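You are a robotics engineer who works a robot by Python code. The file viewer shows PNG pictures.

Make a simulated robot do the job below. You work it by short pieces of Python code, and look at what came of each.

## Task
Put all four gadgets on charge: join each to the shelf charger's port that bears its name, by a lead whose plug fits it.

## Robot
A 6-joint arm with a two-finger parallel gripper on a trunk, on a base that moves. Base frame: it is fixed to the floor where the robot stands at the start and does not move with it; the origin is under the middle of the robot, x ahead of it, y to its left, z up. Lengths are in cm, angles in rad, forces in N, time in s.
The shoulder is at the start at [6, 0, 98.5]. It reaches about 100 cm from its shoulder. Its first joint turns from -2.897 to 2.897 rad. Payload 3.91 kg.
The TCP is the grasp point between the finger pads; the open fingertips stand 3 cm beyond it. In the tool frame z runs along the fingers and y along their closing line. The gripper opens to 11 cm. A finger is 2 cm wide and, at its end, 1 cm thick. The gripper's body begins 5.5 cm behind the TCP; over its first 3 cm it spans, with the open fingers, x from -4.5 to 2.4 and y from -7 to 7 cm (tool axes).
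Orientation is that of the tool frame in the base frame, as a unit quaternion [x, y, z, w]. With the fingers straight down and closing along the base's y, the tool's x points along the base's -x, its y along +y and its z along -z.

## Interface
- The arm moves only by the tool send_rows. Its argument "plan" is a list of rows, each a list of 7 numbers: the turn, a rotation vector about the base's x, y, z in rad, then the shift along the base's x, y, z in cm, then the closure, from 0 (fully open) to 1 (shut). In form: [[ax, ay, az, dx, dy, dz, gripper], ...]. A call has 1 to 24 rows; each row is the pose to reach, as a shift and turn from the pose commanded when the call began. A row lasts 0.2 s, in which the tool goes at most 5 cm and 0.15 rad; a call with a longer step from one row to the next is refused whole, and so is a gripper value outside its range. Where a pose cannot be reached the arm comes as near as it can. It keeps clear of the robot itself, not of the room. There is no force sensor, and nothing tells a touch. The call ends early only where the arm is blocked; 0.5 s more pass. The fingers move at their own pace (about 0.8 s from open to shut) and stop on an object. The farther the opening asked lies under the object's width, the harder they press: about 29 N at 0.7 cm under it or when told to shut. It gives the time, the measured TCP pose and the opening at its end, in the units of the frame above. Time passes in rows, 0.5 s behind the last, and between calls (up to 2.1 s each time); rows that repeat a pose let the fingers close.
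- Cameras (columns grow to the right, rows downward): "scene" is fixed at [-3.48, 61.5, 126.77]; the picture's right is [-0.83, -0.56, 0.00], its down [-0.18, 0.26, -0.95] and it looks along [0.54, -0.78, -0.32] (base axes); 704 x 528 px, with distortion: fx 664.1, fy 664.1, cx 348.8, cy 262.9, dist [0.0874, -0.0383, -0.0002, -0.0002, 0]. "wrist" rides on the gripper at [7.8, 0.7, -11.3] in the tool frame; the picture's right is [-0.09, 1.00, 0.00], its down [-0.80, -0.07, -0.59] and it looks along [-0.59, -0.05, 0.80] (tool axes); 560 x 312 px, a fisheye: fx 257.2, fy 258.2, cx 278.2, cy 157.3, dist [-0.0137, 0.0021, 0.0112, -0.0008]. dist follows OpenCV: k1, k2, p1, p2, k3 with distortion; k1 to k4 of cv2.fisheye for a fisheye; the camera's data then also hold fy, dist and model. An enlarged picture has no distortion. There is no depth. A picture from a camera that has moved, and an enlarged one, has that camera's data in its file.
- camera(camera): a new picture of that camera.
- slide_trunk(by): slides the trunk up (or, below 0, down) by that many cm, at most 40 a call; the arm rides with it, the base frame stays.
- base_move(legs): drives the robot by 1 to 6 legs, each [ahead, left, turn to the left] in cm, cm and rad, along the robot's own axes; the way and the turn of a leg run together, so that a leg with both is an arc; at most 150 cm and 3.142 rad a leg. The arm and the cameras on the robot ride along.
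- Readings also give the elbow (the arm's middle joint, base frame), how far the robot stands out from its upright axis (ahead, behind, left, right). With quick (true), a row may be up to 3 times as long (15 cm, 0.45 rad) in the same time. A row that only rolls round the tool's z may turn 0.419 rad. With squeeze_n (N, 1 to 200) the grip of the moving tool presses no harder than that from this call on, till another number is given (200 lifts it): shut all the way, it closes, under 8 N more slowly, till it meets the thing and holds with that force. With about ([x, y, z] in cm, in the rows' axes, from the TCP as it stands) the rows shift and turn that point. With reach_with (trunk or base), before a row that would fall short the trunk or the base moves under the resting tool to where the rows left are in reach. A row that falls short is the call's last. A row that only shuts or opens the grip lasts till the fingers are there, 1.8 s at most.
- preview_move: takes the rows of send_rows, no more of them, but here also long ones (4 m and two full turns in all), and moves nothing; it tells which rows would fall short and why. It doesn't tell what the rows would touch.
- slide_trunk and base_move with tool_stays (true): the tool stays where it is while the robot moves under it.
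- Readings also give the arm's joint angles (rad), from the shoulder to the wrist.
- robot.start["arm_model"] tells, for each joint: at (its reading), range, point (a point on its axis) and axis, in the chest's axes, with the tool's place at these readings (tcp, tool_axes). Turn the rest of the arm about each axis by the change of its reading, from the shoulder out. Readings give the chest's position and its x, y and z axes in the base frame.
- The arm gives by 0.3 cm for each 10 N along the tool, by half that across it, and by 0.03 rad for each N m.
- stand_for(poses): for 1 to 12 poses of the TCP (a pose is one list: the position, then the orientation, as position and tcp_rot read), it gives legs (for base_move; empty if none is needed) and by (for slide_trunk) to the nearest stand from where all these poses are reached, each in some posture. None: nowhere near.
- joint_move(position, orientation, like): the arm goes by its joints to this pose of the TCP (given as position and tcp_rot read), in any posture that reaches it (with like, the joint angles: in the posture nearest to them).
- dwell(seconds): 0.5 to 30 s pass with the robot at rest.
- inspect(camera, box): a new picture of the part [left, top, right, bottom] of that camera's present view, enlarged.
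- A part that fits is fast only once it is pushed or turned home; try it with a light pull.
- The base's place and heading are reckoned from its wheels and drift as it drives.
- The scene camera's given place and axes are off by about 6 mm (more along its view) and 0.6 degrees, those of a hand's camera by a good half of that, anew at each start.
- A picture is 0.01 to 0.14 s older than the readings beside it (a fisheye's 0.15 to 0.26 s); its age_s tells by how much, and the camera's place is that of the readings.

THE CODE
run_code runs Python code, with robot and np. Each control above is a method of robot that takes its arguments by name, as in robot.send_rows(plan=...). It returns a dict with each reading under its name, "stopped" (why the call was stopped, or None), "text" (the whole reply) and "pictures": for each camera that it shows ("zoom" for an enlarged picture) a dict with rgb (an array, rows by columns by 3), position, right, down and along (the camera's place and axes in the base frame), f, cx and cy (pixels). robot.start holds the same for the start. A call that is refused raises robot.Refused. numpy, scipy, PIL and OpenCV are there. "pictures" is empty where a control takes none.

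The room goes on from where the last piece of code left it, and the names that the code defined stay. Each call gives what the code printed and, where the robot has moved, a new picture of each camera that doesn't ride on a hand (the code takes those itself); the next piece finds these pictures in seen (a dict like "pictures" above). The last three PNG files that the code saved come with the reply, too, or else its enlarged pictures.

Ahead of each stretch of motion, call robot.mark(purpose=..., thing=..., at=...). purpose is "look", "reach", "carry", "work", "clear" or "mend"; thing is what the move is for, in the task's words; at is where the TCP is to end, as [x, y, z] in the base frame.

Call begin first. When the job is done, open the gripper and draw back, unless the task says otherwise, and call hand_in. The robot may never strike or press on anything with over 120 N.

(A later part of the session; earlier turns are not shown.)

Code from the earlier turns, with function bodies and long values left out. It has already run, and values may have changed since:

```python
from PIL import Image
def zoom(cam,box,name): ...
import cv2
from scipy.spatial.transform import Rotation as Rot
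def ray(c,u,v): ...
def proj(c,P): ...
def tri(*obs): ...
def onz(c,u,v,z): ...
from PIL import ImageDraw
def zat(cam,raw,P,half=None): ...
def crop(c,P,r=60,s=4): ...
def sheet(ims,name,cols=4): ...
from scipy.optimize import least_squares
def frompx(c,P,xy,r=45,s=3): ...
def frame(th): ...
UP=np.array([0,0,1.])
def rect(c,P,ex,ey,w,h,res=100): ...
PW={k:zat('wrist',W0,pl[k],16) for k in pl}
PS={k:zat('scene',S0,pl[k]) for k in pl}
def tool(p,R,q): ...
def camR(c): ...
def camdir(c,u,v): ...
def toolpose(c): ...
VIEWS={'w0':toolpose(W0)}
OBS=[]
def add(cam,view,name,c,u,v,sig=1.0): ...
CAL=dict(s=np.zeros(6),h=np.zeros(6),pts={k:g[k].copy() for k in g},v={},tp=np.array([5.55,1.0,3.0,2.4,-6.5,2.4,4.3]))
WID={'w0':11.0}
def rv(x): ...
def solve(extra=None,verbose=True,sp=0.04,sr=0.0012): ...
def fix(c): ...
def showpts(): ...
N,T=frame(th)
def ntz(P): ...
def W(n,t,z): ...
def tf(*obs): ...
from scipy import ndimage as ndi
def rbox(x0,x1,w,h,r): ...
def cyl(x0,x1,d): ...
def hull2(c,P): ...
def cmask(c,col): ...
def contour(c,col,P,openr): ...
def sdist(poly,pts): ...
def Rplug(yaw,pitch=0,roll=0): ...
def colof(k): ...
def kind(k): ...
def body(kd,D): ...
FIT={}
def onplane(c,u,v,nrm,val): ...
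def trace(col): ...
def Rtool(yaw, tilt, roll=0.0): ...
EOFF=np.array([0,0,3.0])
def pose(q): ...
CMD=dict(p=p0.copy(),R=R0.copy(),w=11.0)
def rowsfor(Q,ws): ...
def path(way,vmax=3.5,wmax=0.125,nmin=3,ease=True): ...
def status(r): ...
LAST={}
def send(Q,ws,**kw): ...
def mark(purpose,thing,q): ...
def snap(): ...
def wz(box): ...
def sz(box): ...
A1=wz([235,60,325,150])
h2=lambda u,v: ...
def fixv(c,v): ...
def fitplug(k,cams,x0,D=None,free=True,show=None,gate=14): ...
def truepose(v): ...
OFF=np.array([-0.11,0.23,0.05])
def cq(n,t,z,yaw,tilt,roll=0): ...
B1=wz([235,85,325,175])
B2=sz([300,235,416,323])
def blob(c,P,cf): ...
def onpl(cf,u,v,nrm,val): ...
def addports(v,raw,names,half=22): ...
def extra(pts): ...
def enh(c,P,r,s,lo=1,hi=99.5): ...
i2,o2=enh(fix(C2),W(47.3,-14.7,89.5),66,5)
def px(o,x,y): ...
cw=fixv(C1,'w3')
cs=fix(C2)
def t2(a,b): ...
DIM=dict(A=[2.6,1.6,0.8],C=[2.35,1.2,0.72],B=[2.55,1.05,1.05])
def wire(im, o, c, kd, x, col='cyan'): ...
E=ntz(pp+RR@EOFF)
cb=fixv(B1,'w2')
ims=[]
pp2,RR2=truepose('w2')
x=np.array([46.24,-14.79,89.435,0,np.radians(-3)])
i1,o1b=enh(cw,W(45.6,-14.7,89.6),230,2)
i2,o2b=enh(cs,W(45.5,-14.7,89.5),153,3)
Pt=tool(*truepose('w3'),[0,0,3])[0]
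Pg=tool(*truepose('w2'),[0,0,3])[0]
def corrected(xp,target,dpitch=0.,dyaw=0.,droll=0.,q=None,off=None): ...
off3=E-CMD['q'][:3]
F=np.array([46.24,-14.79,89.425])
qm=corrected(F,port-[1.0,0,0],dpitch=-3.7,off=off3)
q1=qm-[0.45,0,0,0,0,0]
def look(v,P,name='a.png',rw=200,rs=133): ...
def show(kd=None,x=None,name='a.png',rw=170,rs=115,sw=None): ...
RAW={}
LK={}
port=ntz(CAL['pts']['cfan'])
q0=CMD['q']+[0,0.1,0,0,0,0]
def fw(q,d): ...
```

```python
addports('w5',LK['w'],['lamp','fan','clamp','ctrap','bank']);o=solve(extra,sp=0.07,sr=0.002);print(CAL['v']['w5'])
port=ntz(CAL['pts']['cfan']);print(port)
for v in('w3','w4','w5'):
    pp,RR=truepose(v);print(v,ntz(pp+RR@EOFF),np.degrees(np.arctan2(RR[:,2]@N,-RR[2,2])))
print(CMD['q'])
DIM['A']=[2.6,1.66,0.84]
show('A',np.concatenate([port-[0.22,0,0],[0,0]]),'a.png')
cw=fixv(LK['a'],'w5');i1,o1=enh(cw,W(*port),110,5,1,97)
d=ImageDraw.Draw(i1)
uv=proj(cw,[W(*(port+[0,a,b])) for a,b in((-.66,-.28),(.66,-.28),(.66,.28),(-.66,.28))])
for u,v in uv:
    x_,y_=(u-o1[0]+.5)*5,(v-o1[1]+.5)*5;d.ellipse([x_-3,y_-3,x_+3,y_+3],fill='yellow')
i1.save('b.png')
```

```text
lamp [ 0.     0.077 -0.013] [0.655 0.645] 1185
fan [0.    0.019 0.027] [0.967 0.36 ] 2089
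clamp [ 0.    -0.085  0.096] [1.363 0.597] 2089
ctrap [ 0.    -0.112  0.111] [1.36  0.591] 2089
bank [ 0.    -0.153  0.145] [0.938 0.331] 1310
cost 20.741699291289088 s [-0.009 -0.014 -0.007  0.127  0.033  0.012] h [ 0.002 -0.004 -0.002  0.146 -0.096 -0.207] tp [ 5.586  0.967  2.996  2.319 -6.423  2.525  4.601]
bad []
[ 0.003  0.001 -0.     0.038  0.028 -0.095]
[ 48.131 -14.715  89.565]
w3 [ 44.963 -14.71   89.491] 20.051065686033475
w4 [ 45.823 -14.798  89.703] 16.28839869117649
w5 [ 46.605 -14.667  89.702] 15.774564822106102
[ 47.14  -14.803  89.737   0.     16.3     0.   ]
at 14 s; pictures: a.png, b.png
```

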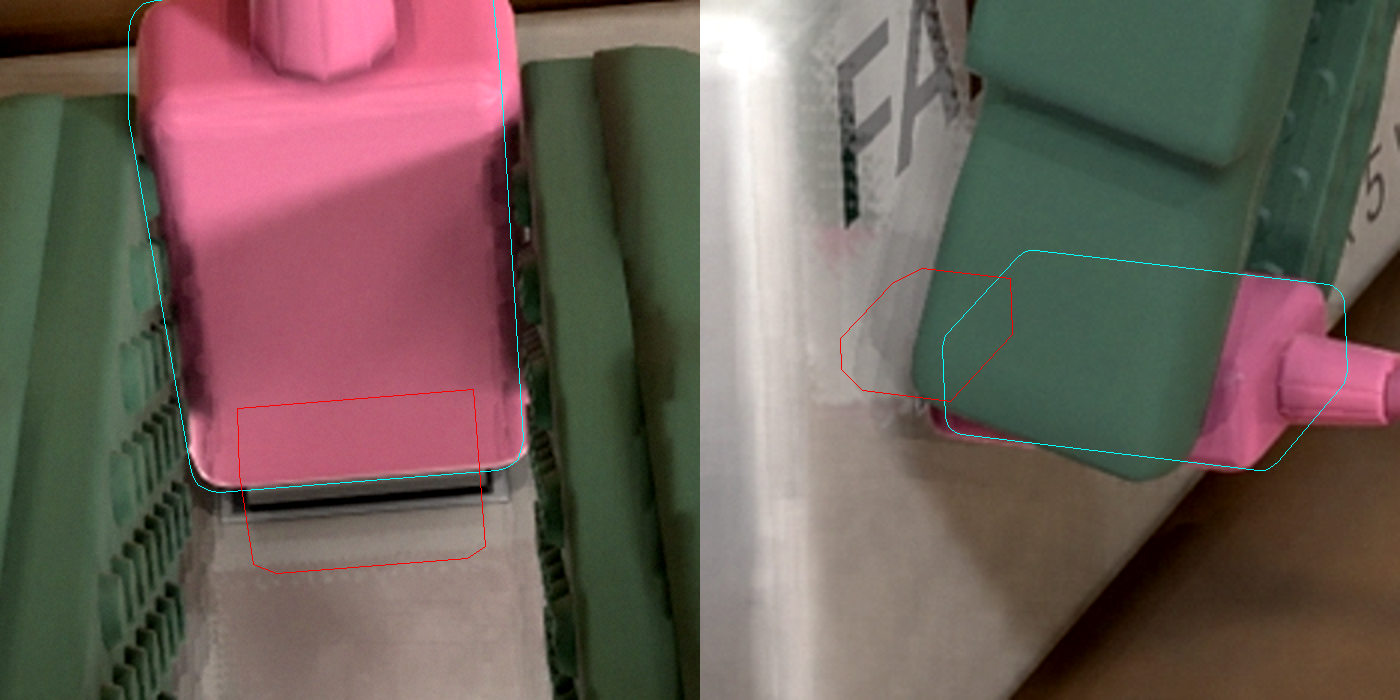

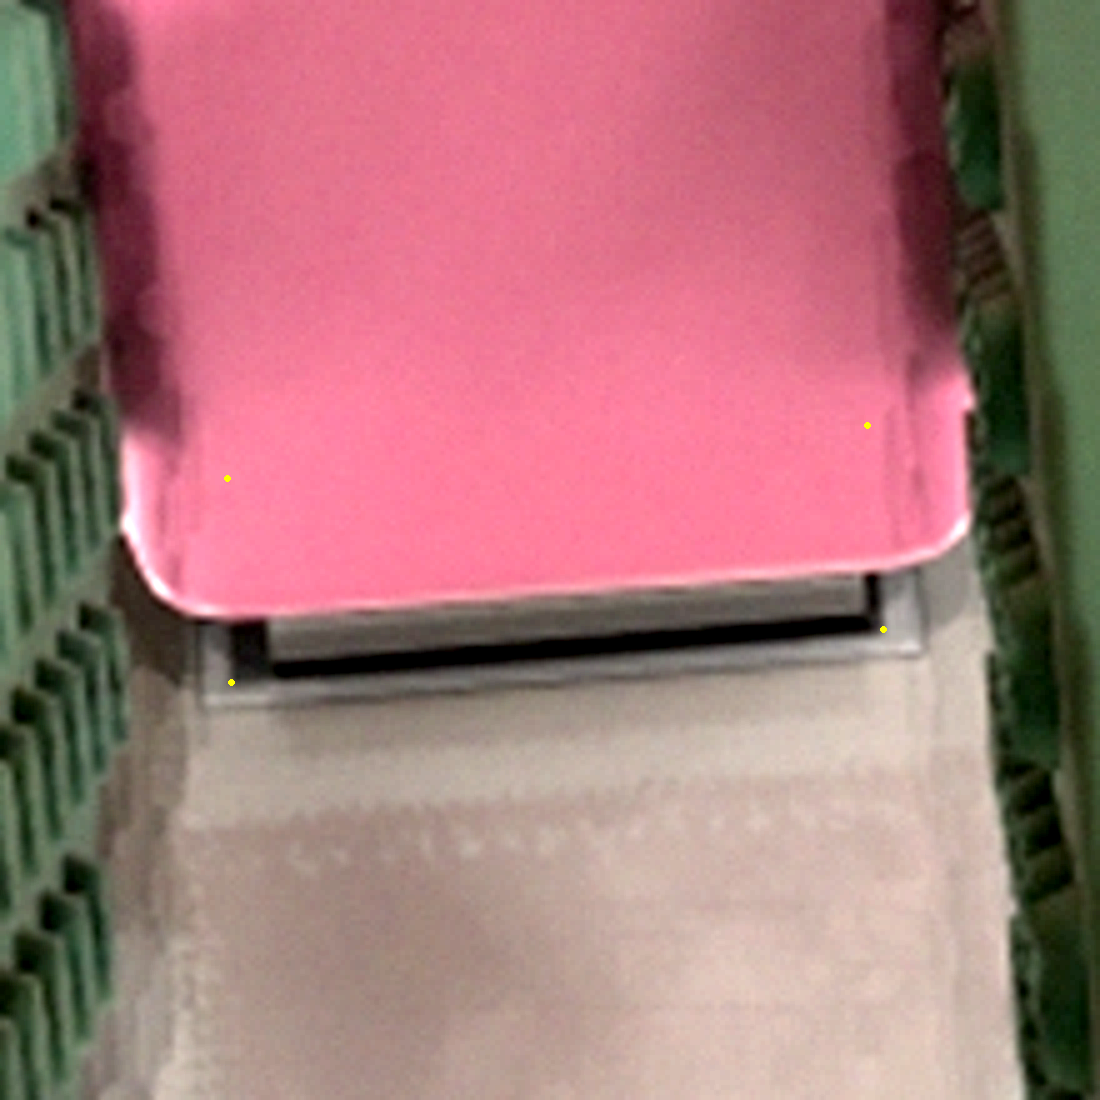

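```python
qq=CMD['q'].copy()
r=send([fw(qq,0.25)],0)
look('w6',port-[0.8,0,0])
addports('w6',LK['w'],['lamp','fan','clamp','ctrap','bank']);o=solve(extra,sp=0.07,sr=0.002)
port=ntz(CAL['pts']['cfan']);print(port)
for v in('w5','w6'):
    pp,RR=truepose(v);print(v,ntz(pp+RR@EOFF),np.degrees(np.arctan2(RR[:,2]@N,-RR[2,2])))
show('A',np.concatenate([port-[0.2,0,0],[0,0]]),'a.png')
cw=fixv(LK['a'],'w6');i1,o1=enh(cw,W(*port),110,5,1,97);i1.save('b.png')
```

```text
t 14.3 E [ 46.797 -14.612  89.632] dp [-0.565  0.184 -0.097] dr [ 0.004  0.01  -0.006] w 1.59 stop None J [-0.138, 0.415, 0.0, 1.859, 0.091, 0.6, -0.241] trunk [-40.0, 14.0]
cam-cmd [-0.454  0.202  0.144]
lamp [ 0.    -0.162  0.242] [0.647 0.645] 1163
fan [ 0.    -0.023  0.262] [1.112 0.553] 2089
clamp [0.    0.165 0.305] [1.487 0.733] 2089
ctrap [0.    0.194 0.317] [1.477 0.719] 2073
bank [0.    0.171 0.491] [3.713 2.205] 1284
cost 25.411825009616905 s [-0.009 -0.015 -0.007  0.15   0.077  0.011] h [ 0.001 -0.005 -0.002  0.154 -0.101 -0.212] tp [ 5.587  0.968  2.993  2.324 -6.428  2.525  4.602]
bad []
[ 48.159 -14.692  89.598]
w5 [ 46.634 -14.646  89.732] 15.778036422097768
w6 [ 46.808 -14.649  89.736] 15.680887403902213
at 14 s; pictures: scene, a.png, b.png
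```

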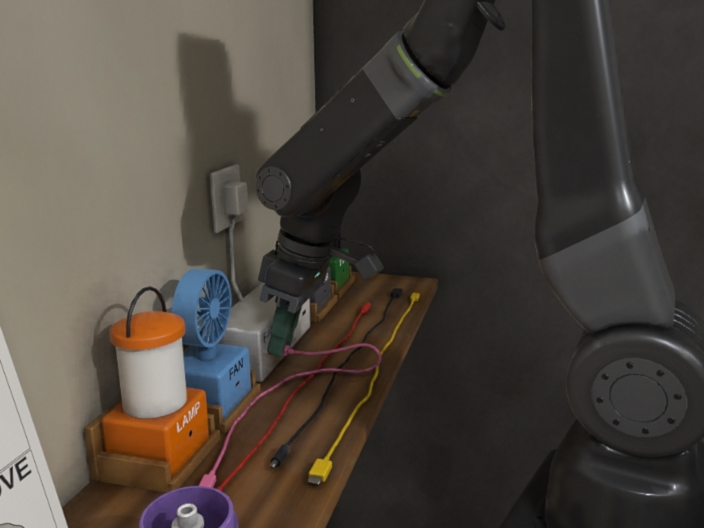

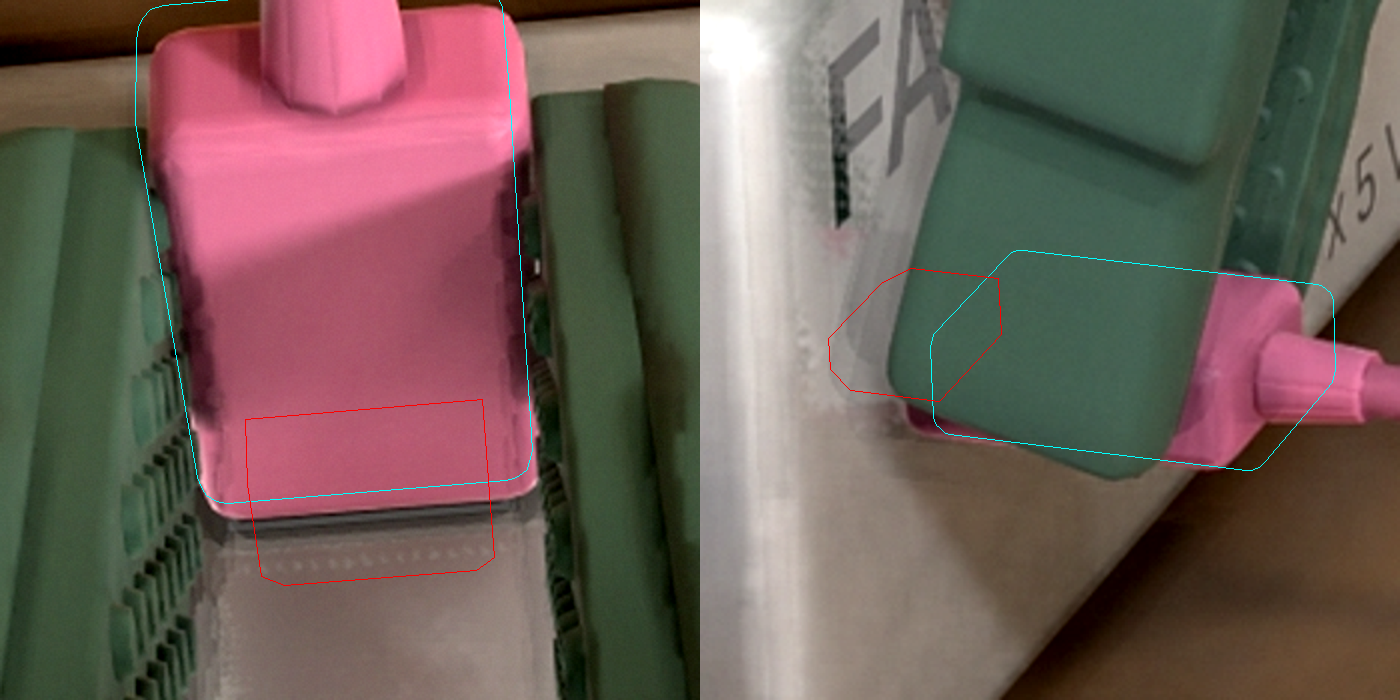

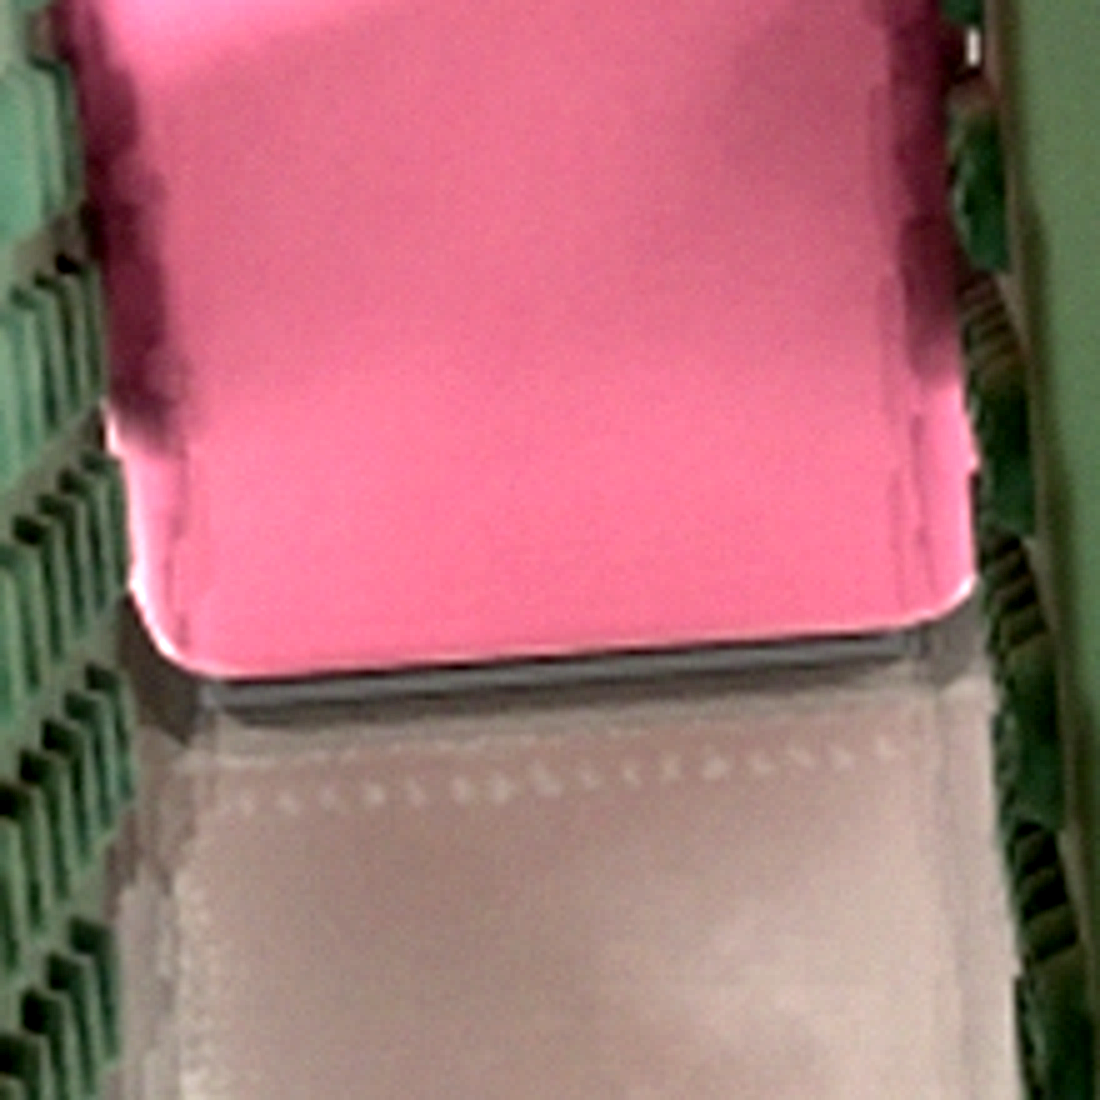

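```python
qq=CMD['q'].copy()
r=send([fw(qq,0.15)],0)
look('w7',port-[0.8,0,0])
def refine(v,names,it=2):
    # fit this view's own pose error to the ports it sees; the map and the calibration stay fixed
    raw=RAW[v];Zs={k:zat('wrist',fixv(raw,v),CAL['pts'][k],22) for k in names};ob={}
    for _ in range(it):
        for k,c in Zs.items():
            try:
                uv,dd,sz_=blob2(c,CAL['pts'][k],fixv(c,v),k)
                if uv is not None:ob[k]=uv
            except Exception as e:pass
        def f(x):
            CAL['v'][v]=x
            return np.concatenate([(proj(fixv(Zs[k],v),CAL['pts'][k])[0]-uv)/0.8 for k,uv in ob.items()]+[x[:3]/0.002,x[3:]/0.08])
        x=least_squares(f,np.zeros(6),loss='soft_l1',x_scale=[.002]*3+[.08]*3).x;res=f(x)
    pp,RR=truepose(v);E=ntz(pp+RR@EOFF)
    print(v,'ports',list(ob),'rms',np.sqrt(np.mean(res[:-6]**2)).round(2) if ob else None,'E',E,'E-cmd',E-CMD['q'][:3],'dr',ntz(Rot.from_matrix(RR@CMD['R'].T).as_rotvec()))
    return E
PSZ=dict(lamp=(.63,.62),trap=(.63,.62),fan=(.95,.35),bank=(.95,.35))
def blob2(c,P,cf,k):
    w_,h=PSZ.get(k,(1.34,.58));res=100
    im=np.array(rect(cf,P,T,UP,2.4,1.6,res)).astype(np.float32).mean(2);im=np.log(im+8)
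    X,Y=np.meshgrid((np.arange(int((w_+.2)*res))+.5)/res-(w_+.2)/2,(np.arange(int((h+.2)*res))+.5)/res-(h+.2)/2)
    t_=(np.hypot(X,Y)>w_/2) if k in('lamp','trap') else ((abs(X)>w_/2)|(abs(Y)>h/2))
    t_=ndi.gaussian_filter(t_.astype(np.float32),2)
    m=cv2.matchTemplate(im,t_,cv2.TM_CCOEFF_NORMED);_,mx,_,(x,y)=cv2.minMaxLoc(m)
    if mx<0.75 or x in(0,m.shape[1]-1) or y in(0,m.shape[0]-1):return None,None,mx
    sx=(m[y,x-1]-m[y,x+1])/(2*(m[y,x-1]-2*m[y,x]+m[y,x+1]));sy=(m[y-1,x]-m[y+1,x])/(2*(m[y-1,x]-2*m[y,x]+m[y+1,x]))
    dx=(x+sx+.5)/res-1.2-X[0,0];dy=(y+sy+.5)/res-.8-Y[0,0]
    return proj(cf,P+dx*T+dy*UP)[0],(dx,dy),mx
E7=refine('w7',['lamp','fan','clamp','ctrap','bank','trap'])
show('A',np.concatenate([port-[0.03,0,0],[0,0]]),'a.png')
cw=fixv(LK['a'],'w7');i1,o1=enh(cw,W(*port),110,5,1,97);i1.save('b.png')
```

```text
t 14.6 E [ 46.801 -14.615  89.631] dp [-0.705  0.181 -0.097] dr [ 0.004  0.012 -0.006] w 1.59 stop None J [-0.138, 0.417, 0.0, 1.857, 0.089, 0.604, -0.239] trunk [-40.0, 14.0]
cam-cmd [-0.592  0.194  0.144]
w7 ports ['lamp', 'fan', 'clamp', 'ctrap', 'bank', 'trap'] rms 0.21 E [ 46.926 -14.646  89.732] E-cmd [-0.614  0.157 -0.006] dr [ 0.004  0.012 -0.003]
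at 15 s; pictures: scene, a.png, b.png
```

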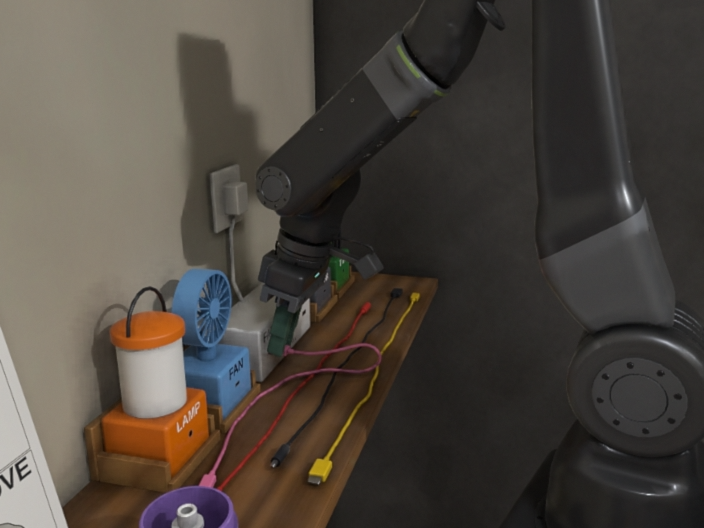

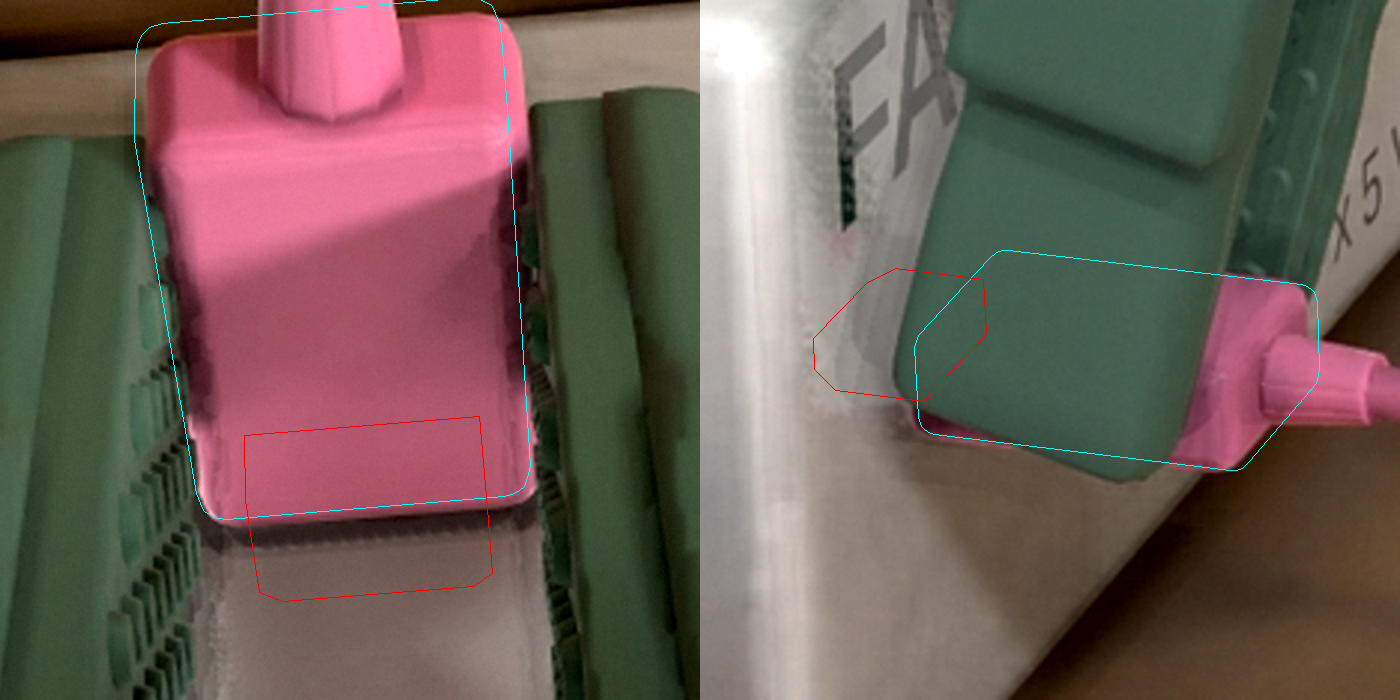

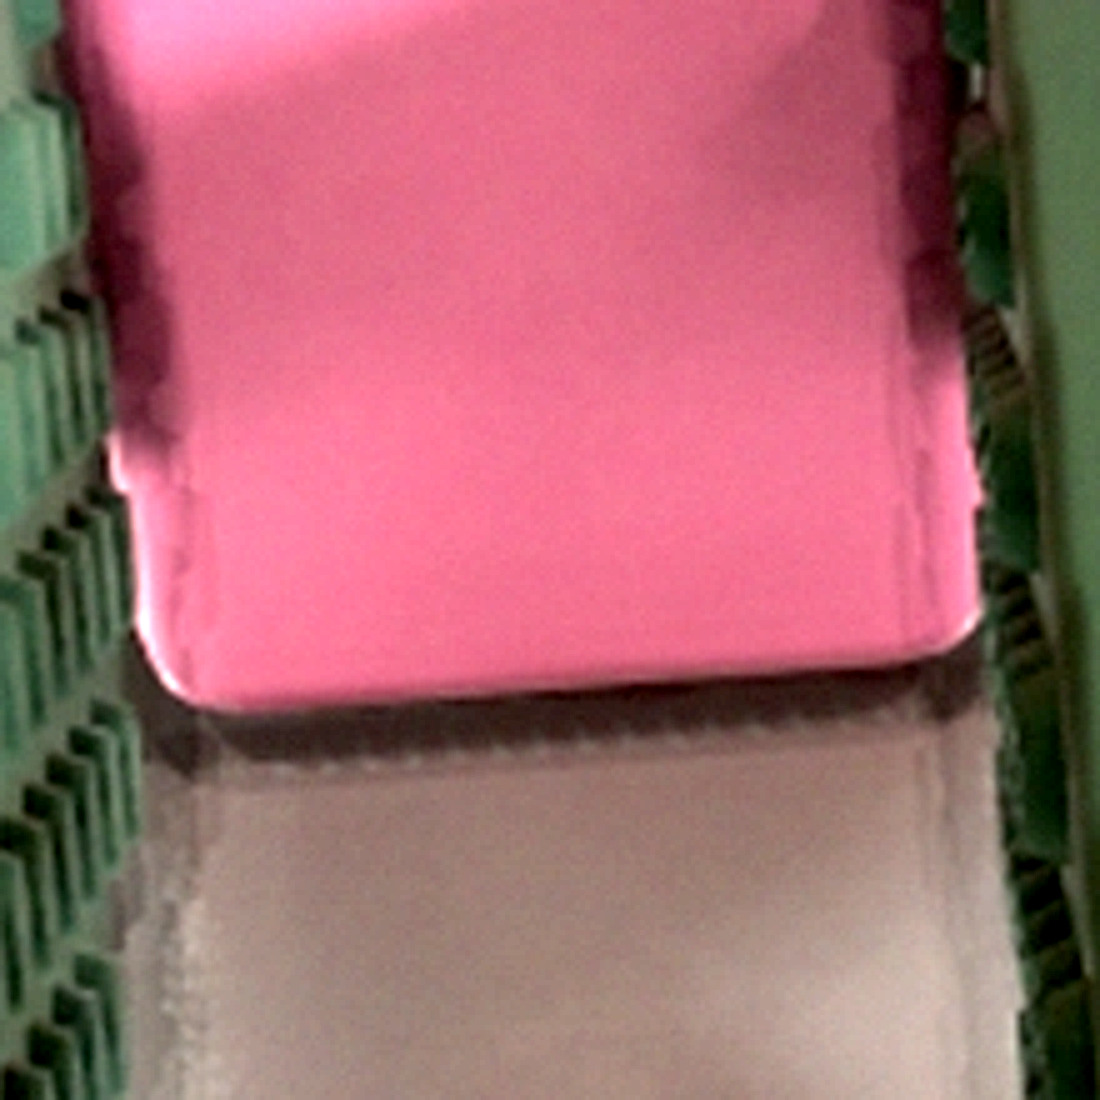

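```python
qq=CMD['q'].copy()
mark('work','pink lead, light pull at the charger port FAN',fw(qq,-0.72))
r=send([fw(qq,-0.4),fw(qq,-0.72)],0)
```

```text
t 15.4 E [ 46.805 -14.613  89.611] dp [-0.017  0.18  -0.127] dr [ 0.004 -0.    -0.002] w 1.59 stop None J [-0.136, 0.408, 0.0, 1.869, 0.094, 0.586, -0.244] trunk [-40.0, 14.0]
at 15 s; pictures: scene
```

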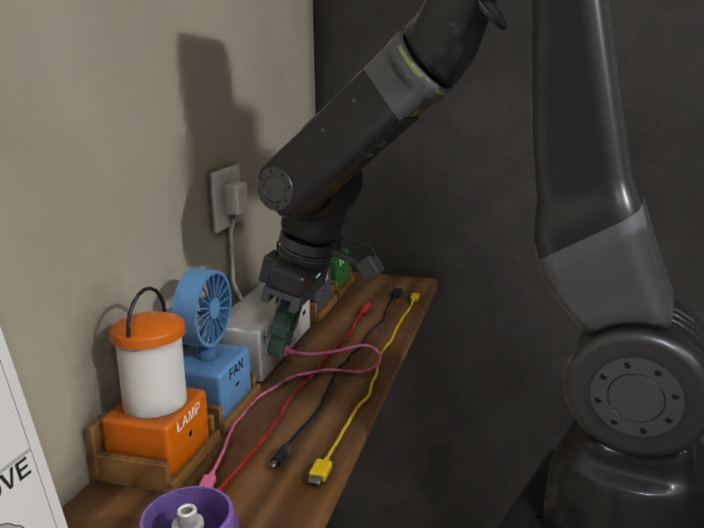

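```python
look('w8',port-[0.8,0,0]);print(LK['w']['age_s'],LK['s']['age_s'])
E8=refine('w8',['lamp','fan','clamp','ctrap','bank','trap'])
show('A',np.concatenate([port-[0.0,0,0],[0,0]]),'a.png')
b1=sz([310,255,426,343]);b2=sz([160,420,300,525])
sheet([Image.fromarray(b1['rgb']),Image.fromarray(b2['rgb'])],'b.png')
c1=zat('wrist',fixv(LK['w'],'w8'),W(43.5,9.5,86.5),30);Image.fromarray(c1['rgb']).save('c.png')
```

```text
cam-cmd [-0.016  0.202 -0.033]
0.19 0.035
w8 ports ['lamp', 'fan', 'clamp', 'ctrap', 'bank', 'trap'] rms 0.21 E [ 46.925 -14.647  89.713] E-cmd [ 0.105  0.156 -0.024] dr [ 0.003 -0.    -0.003]
at 15 s; pictures: a.png, b.png, c.png
```

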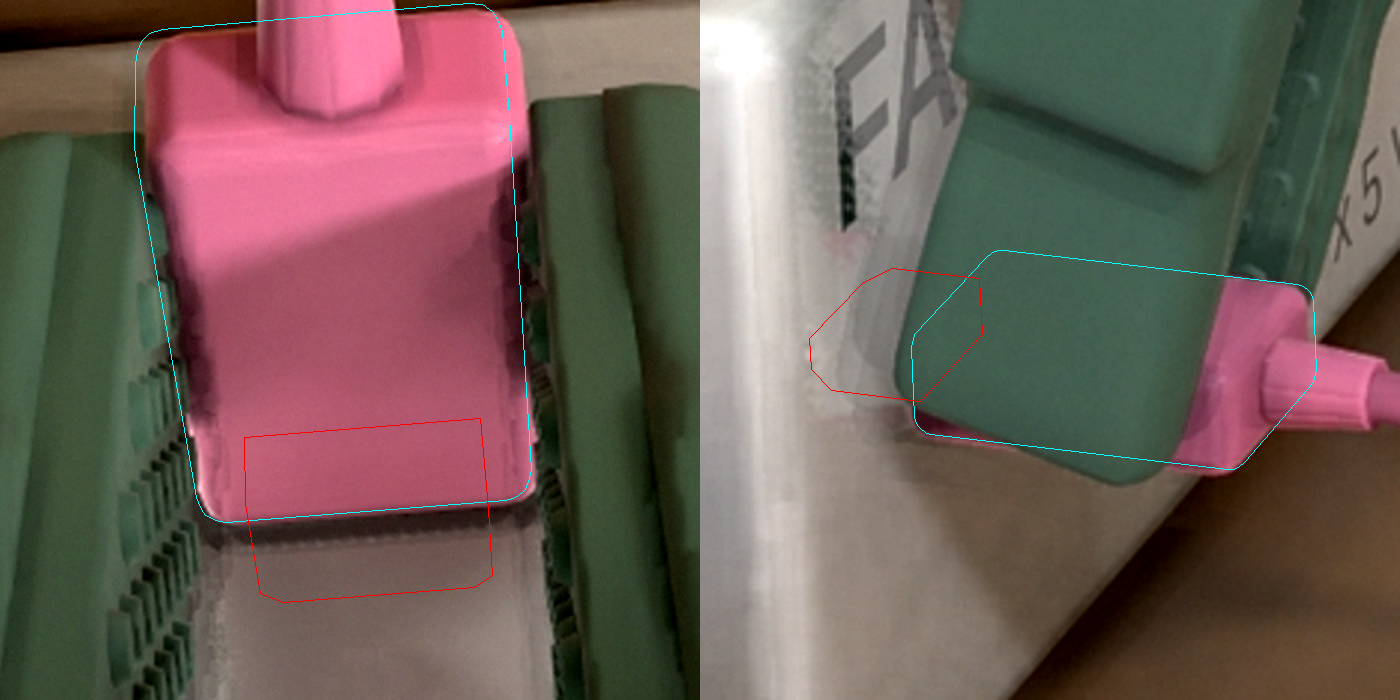

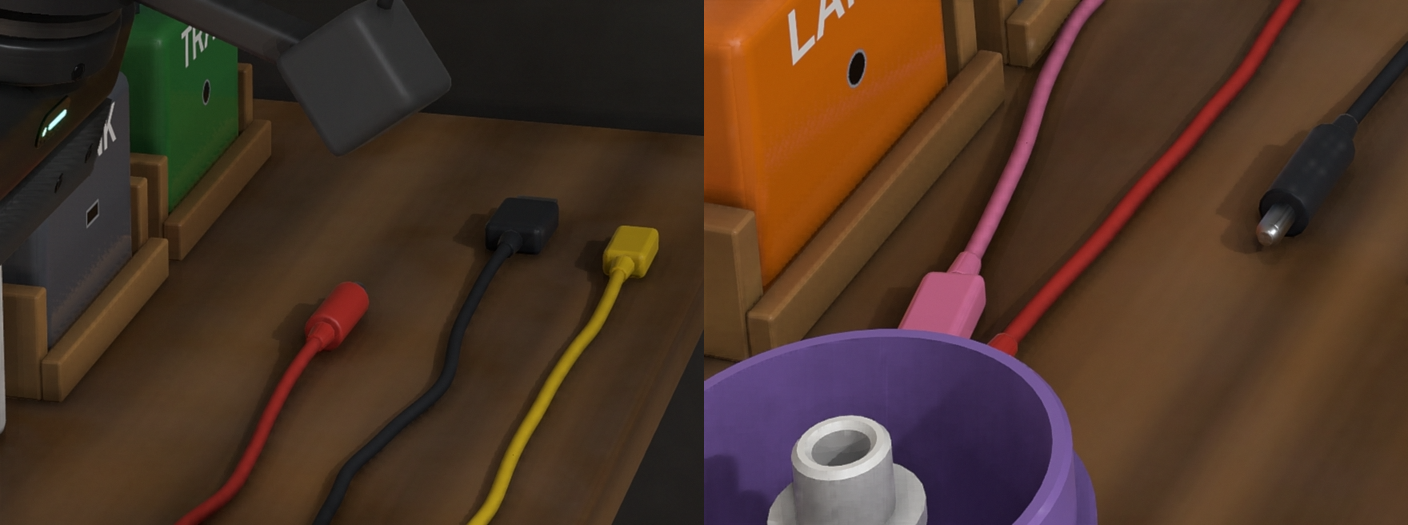

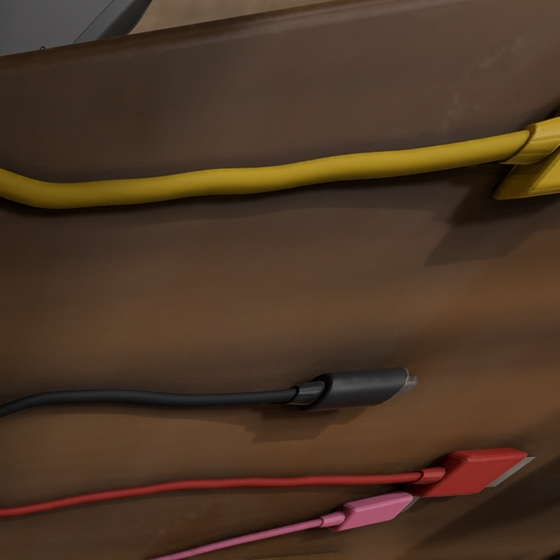

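```python
OBS[:]=[o_ for o_ in OBS if o_[1] not in('w5','w6')]
for v in('w5','w6','w7'):VIEWS.pop(v)
for k in['lamp','fan','clamp','ctrap','bank','trap']:
    c=zat('wrist',fixv(LK['w'],'w8'),CAL['pts'][k],22);uv,dd,mx=blob2(c,CAL['pts'][k],fixv(c,'w8'),k)
    if uv is not None:add('w','w8',k,c,*uv,0.8)
o=solve(extra,sp=0.08,sr=0.002);showpts()
for v,q in(('w1',[43.7,-43.6,92.2]),('w3',[45.01,-14.92,89.53]),('w4',[45.89,-14.903,89.737])):
    pp,RR=truepose(v);print(v,ntz(pp+RR@EOFF)-q)
DIM['A']=[2.58,1.65,0.84]
ims=[]
FIT['pinkA']=fitplug('pinkA',[fix(PS['pinkA']),fixv(PW['pinkA'],'w0'),fixv(A1,'w1')],FIT['pinkA'])
for k in('blackA','yelS','redS'):
    FIT[k]=fitplug(k,[fix(b1),fixv(PW[k],'w0')],FIT[k]+[0.1,0.1,0.15,0,0,0,0],show=ims)
sheet(ims,'fit.png',4)
```

```text
cost 18.66866604255334 s [-0.009 -0.014 -0.007  0.098  0.087  0.011] h [ 0.002 -0.004 -0.003  0.144 -0.099 -0.215] tp [ 5.587  0.967  2.995  2.319 -6.428  2.525  4.603]
bad []
trap [ 60.829 -31.59   89.546] n 48.06 t -48.88
bank [ 57.433 -21.089  89.546] n 48.08 t -37.84
lamp [43.857 20.876 89.541] n 48.17 t 6.27
fan [47.25  10.389 89.544] n 48.14 t -4.75
cfan [50.304  0.943 89.545] n 48.12 t -14.68
cbank [51.661 -3.252 89.546] n 48.11 t -19.09
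clamp [53.018 -7.447 89.546] n 48.11 t -23.50
ctrap [ 54.375 -11.644  89.546] n 48.10 t -27.91
led0 [ 59.398 -18.859  92.881] n 50.64 t -36.33
led1 [ 59.712 -19.823  92.88 ] n 50.64 t -37.34
led2 [ 60.023 -20.79   92.876] n 50.63 t -38.36
led3 [ 60.333 -21.757  92.87 ] n 50.63 t -39.37
w1 [-0.085  0.235  0.032]
w3 [-0.06   0.243 -0.055]
w4 [-0.08   0.136 -0.048]
pinkA [ 44.605 -46.854  86.512] -89.9 [2.589 1.652 0.836] bottom 86.094
blackA [ 38.24  -49.558  86.429] -91.5 [2.476 1.395 0.813] bottom 86.023
yelS [ 34.741 -48.324  86.338] -89.8 [2.381 1.231 0.768] bottom 85.954
redS [ 41.552 -40.927  86.47 ] -91.8 [2.671 1.085 1.05 ] bottom 85.928
at 15 s; pictures: fit.png
```

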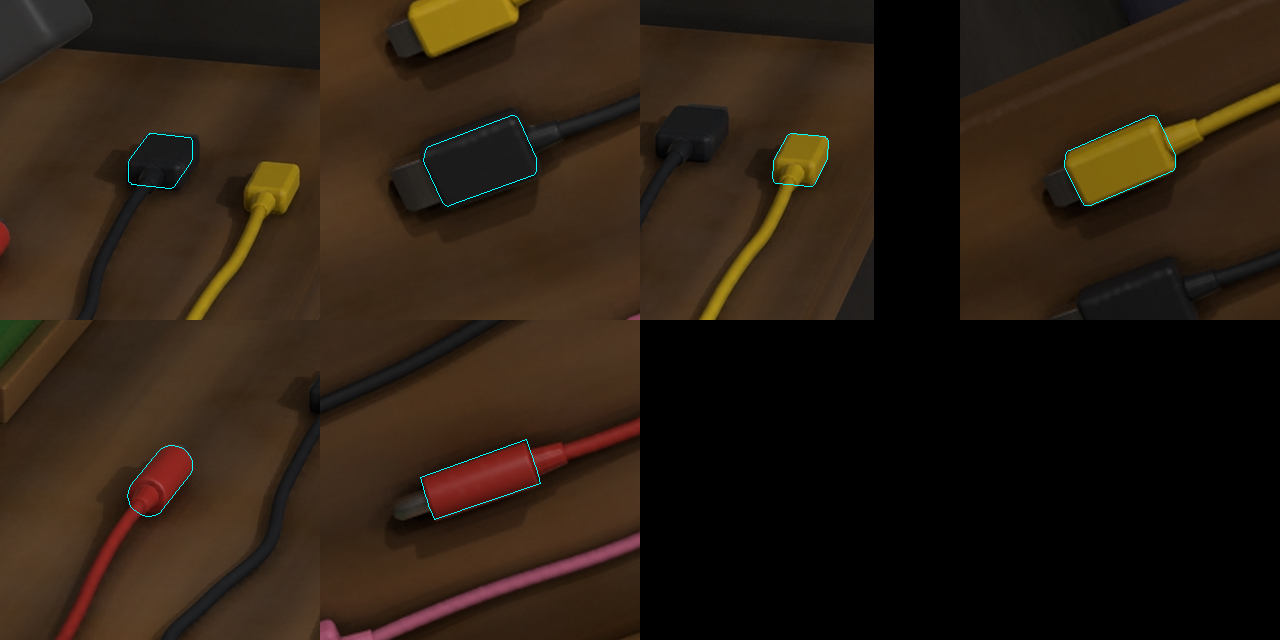

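```python
OFF=np.array([-0.08,0.2,-0.04])
def release(thing,way,wopen,wend=None,vmax=3.4):
    q=CMD['q'].copy();a=np.radians(q[4]);up=q+[-3.2*np.sin(a)-0.3,0,3.2*np.cos(a),0,0,0]
    Q=path([up]+way,vmax=vmax);k=int(np.argmax(np.linalg.norm(Q[:,:3]-q[:3],axis=1)>3.0))+1
    return q,up,Q,k
def leave_and_reach(thing0,thing1,way,wopen,wend,close=True):
    q,up,Q,k=release(thing0,way,wopen)
    mark('clear',thing0,q);send([q],wopen)
    mark('reach',thing1,way[-1])
    ws=list(np.interp(np.arange(len(Q)),[k,k+4],[wopen,wend]));print(len(Q))
    if close:return send(list(Q)+[Q[-1]],ws+[0])
    return send(Q,ws)
qg=cq(38.12,-48.33,86.47,-90.5,20)
r=leave_and_reach('pink lead','black lead, charger plug',[cq(41.0,-30,96.5,-45,19),cq(38.3,-45.5,91.5,-87,20),cq(38.12,-47.8,88.0,-90.5,20),qg],2.8,2.8)
```

```text
t 16.2 E [ 46.767 -14.619  89.559] dp [-0.048  0.18  -0.177] dr [ 0.002  0.002 -0.004] w 2.78 stop None J [-0.136, 0.408, 0.0, 1.871, 0.094, 0.585, -0.246] trunk [-40.0, 14.0]
18
t 21.4 E [ 38.164 -48.327  86.458] dp [-0.033  0.196 -0.049] dr [ 0.002 -0.001 -0.005] w 1.58 stop None J [0.435, 0.717, 0.0, 1.576, -0.424, 0.654, 1.148] trunk [-40.0, 14.0]
at 21 s; pictures: scene
```

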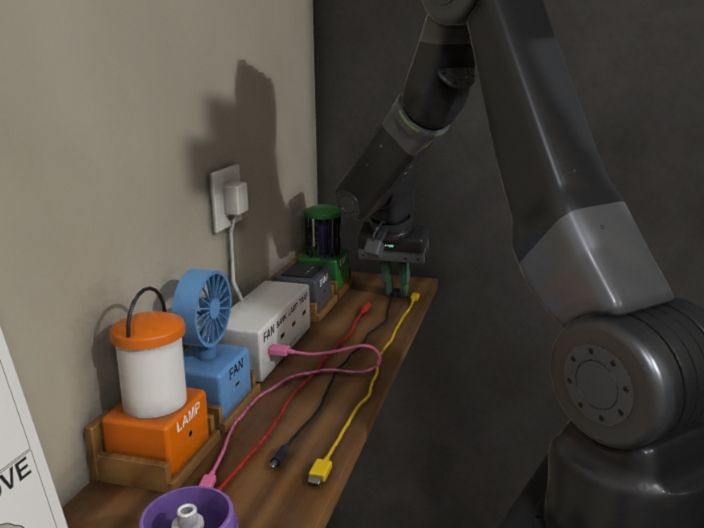

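```python
look('w9',(38.12,-48.6,86.5))
Image.fromarray(LK['w']['rgb']).resize((1120,624),Image.LANCZOS).save('w.png')
```

```text
cam-cmd [-0.137  0.245  0.058]
at 21 s; pictures: a.png, w.png
```

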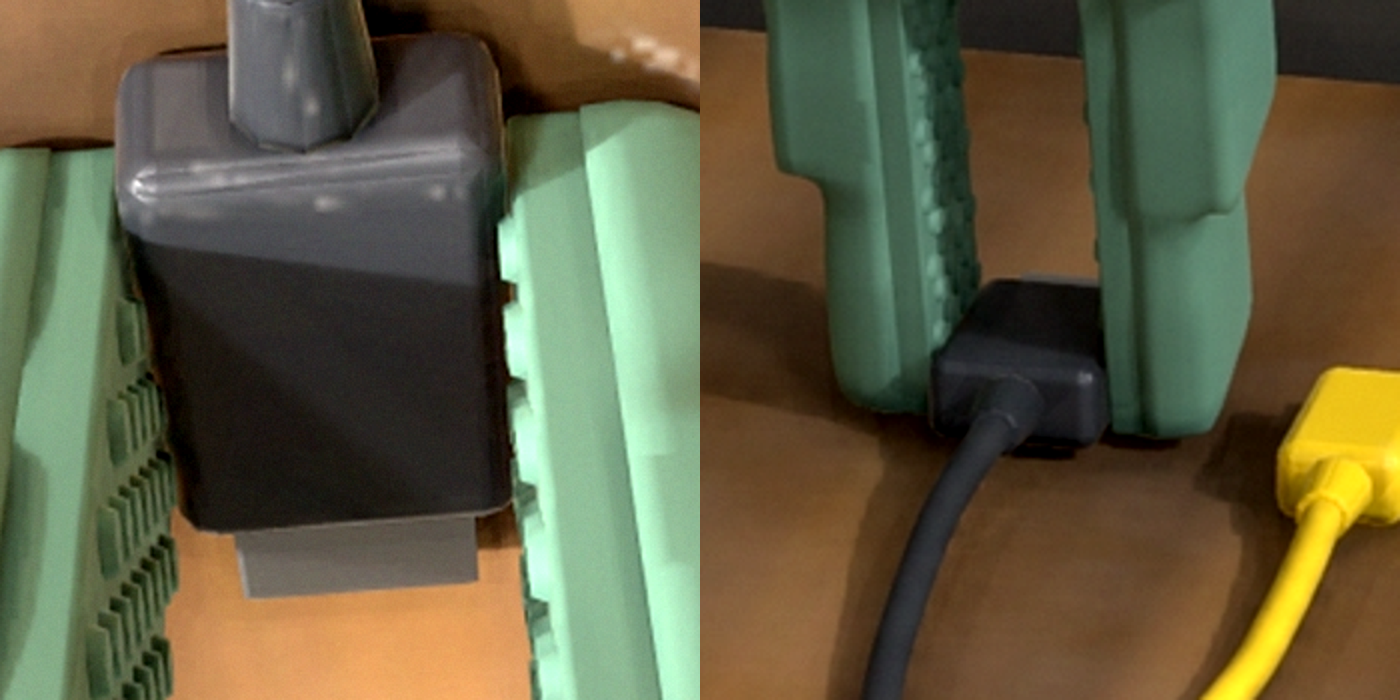

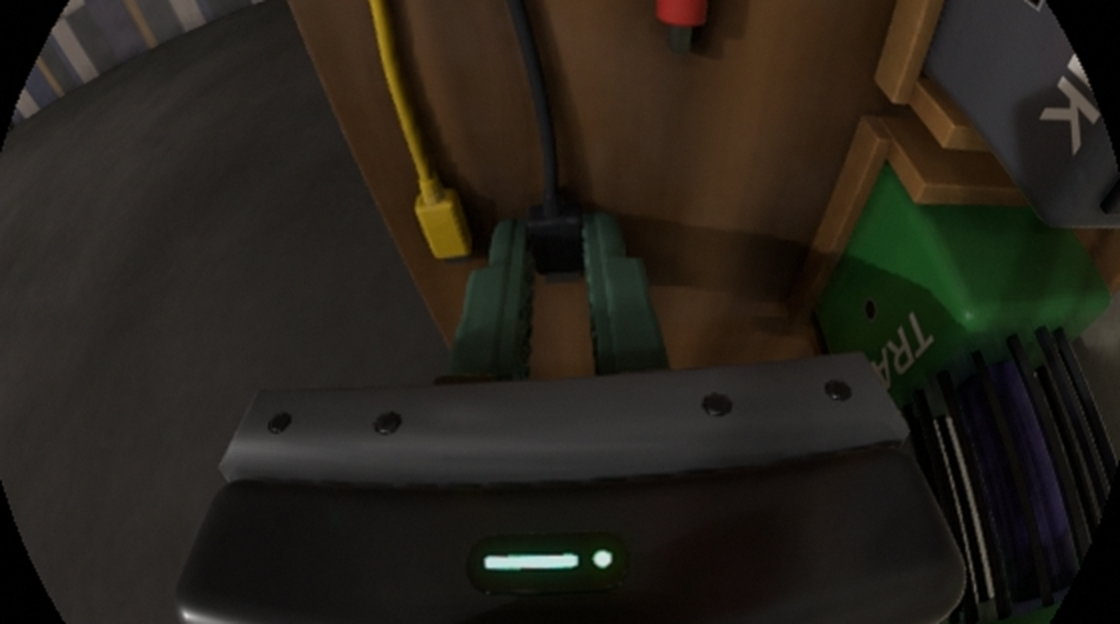

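```python
port=ntz(CAL['pts']['clamp'])
qp=cq(port[0]-2.15-0.7,port[1],port[2]+0.14,0,16.5)
mark('carry','black lead to the charger port LAMP',qp)
Q=path([cq(38.8,-47.0,92.5,-85,20),cq(41.0,-39,98,-48,19),cq(43.0,-28,95,-10,17),cq(44.4,-23.8,90.9,0,16.5),qp],vmax=3.0)
print(len(Q))
r=send(Q,0)
```

```text
18
t 25.4 E [ 45.37  -23.458  89.793] dp [0.037 0.229 0.067] dr [ 0.006  0.001 -0.006] w 1.58 stop None J [0.103, 0.452, 0.0, 1.778, 0.197, 0.658, -0.553] trunk [-40.0, 14.0]
at 26 s; pictures: scene
```

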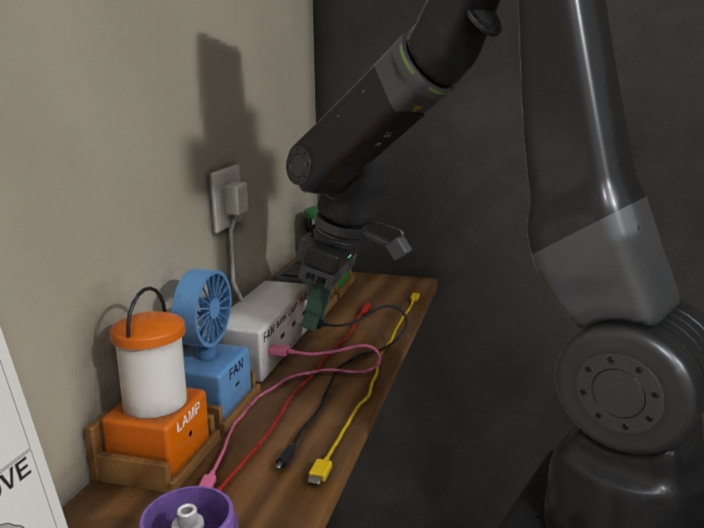

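```python
look('w10',port-[1.5,0,0])
E=refine('w10',['fan','clamp','ctrap','cbank','bank','trap'])
x=np.array([E[0]+1.25,E[1],E[2]-0.14,0,0]);print(x,port)
show('A',x,'b.png');show(name='a.png')
```

```text
cam-cmd [-0.065  0.211  0.067]
w10 ports ['fan', 'clamp', 'ctrap', 'cbank', 'bank', 'trap'] rms 0.34 E [ 45.291 -23.458  89.751] E-cmd [-0.045  0.242  0.024] dr [ 0.007  0.    -0.005]
[ 46.541 -23.458  89.611   0.      0.   ] [ 48.106 -23.5    89.546]
at 26 s; pictures: b.png, a.png
```

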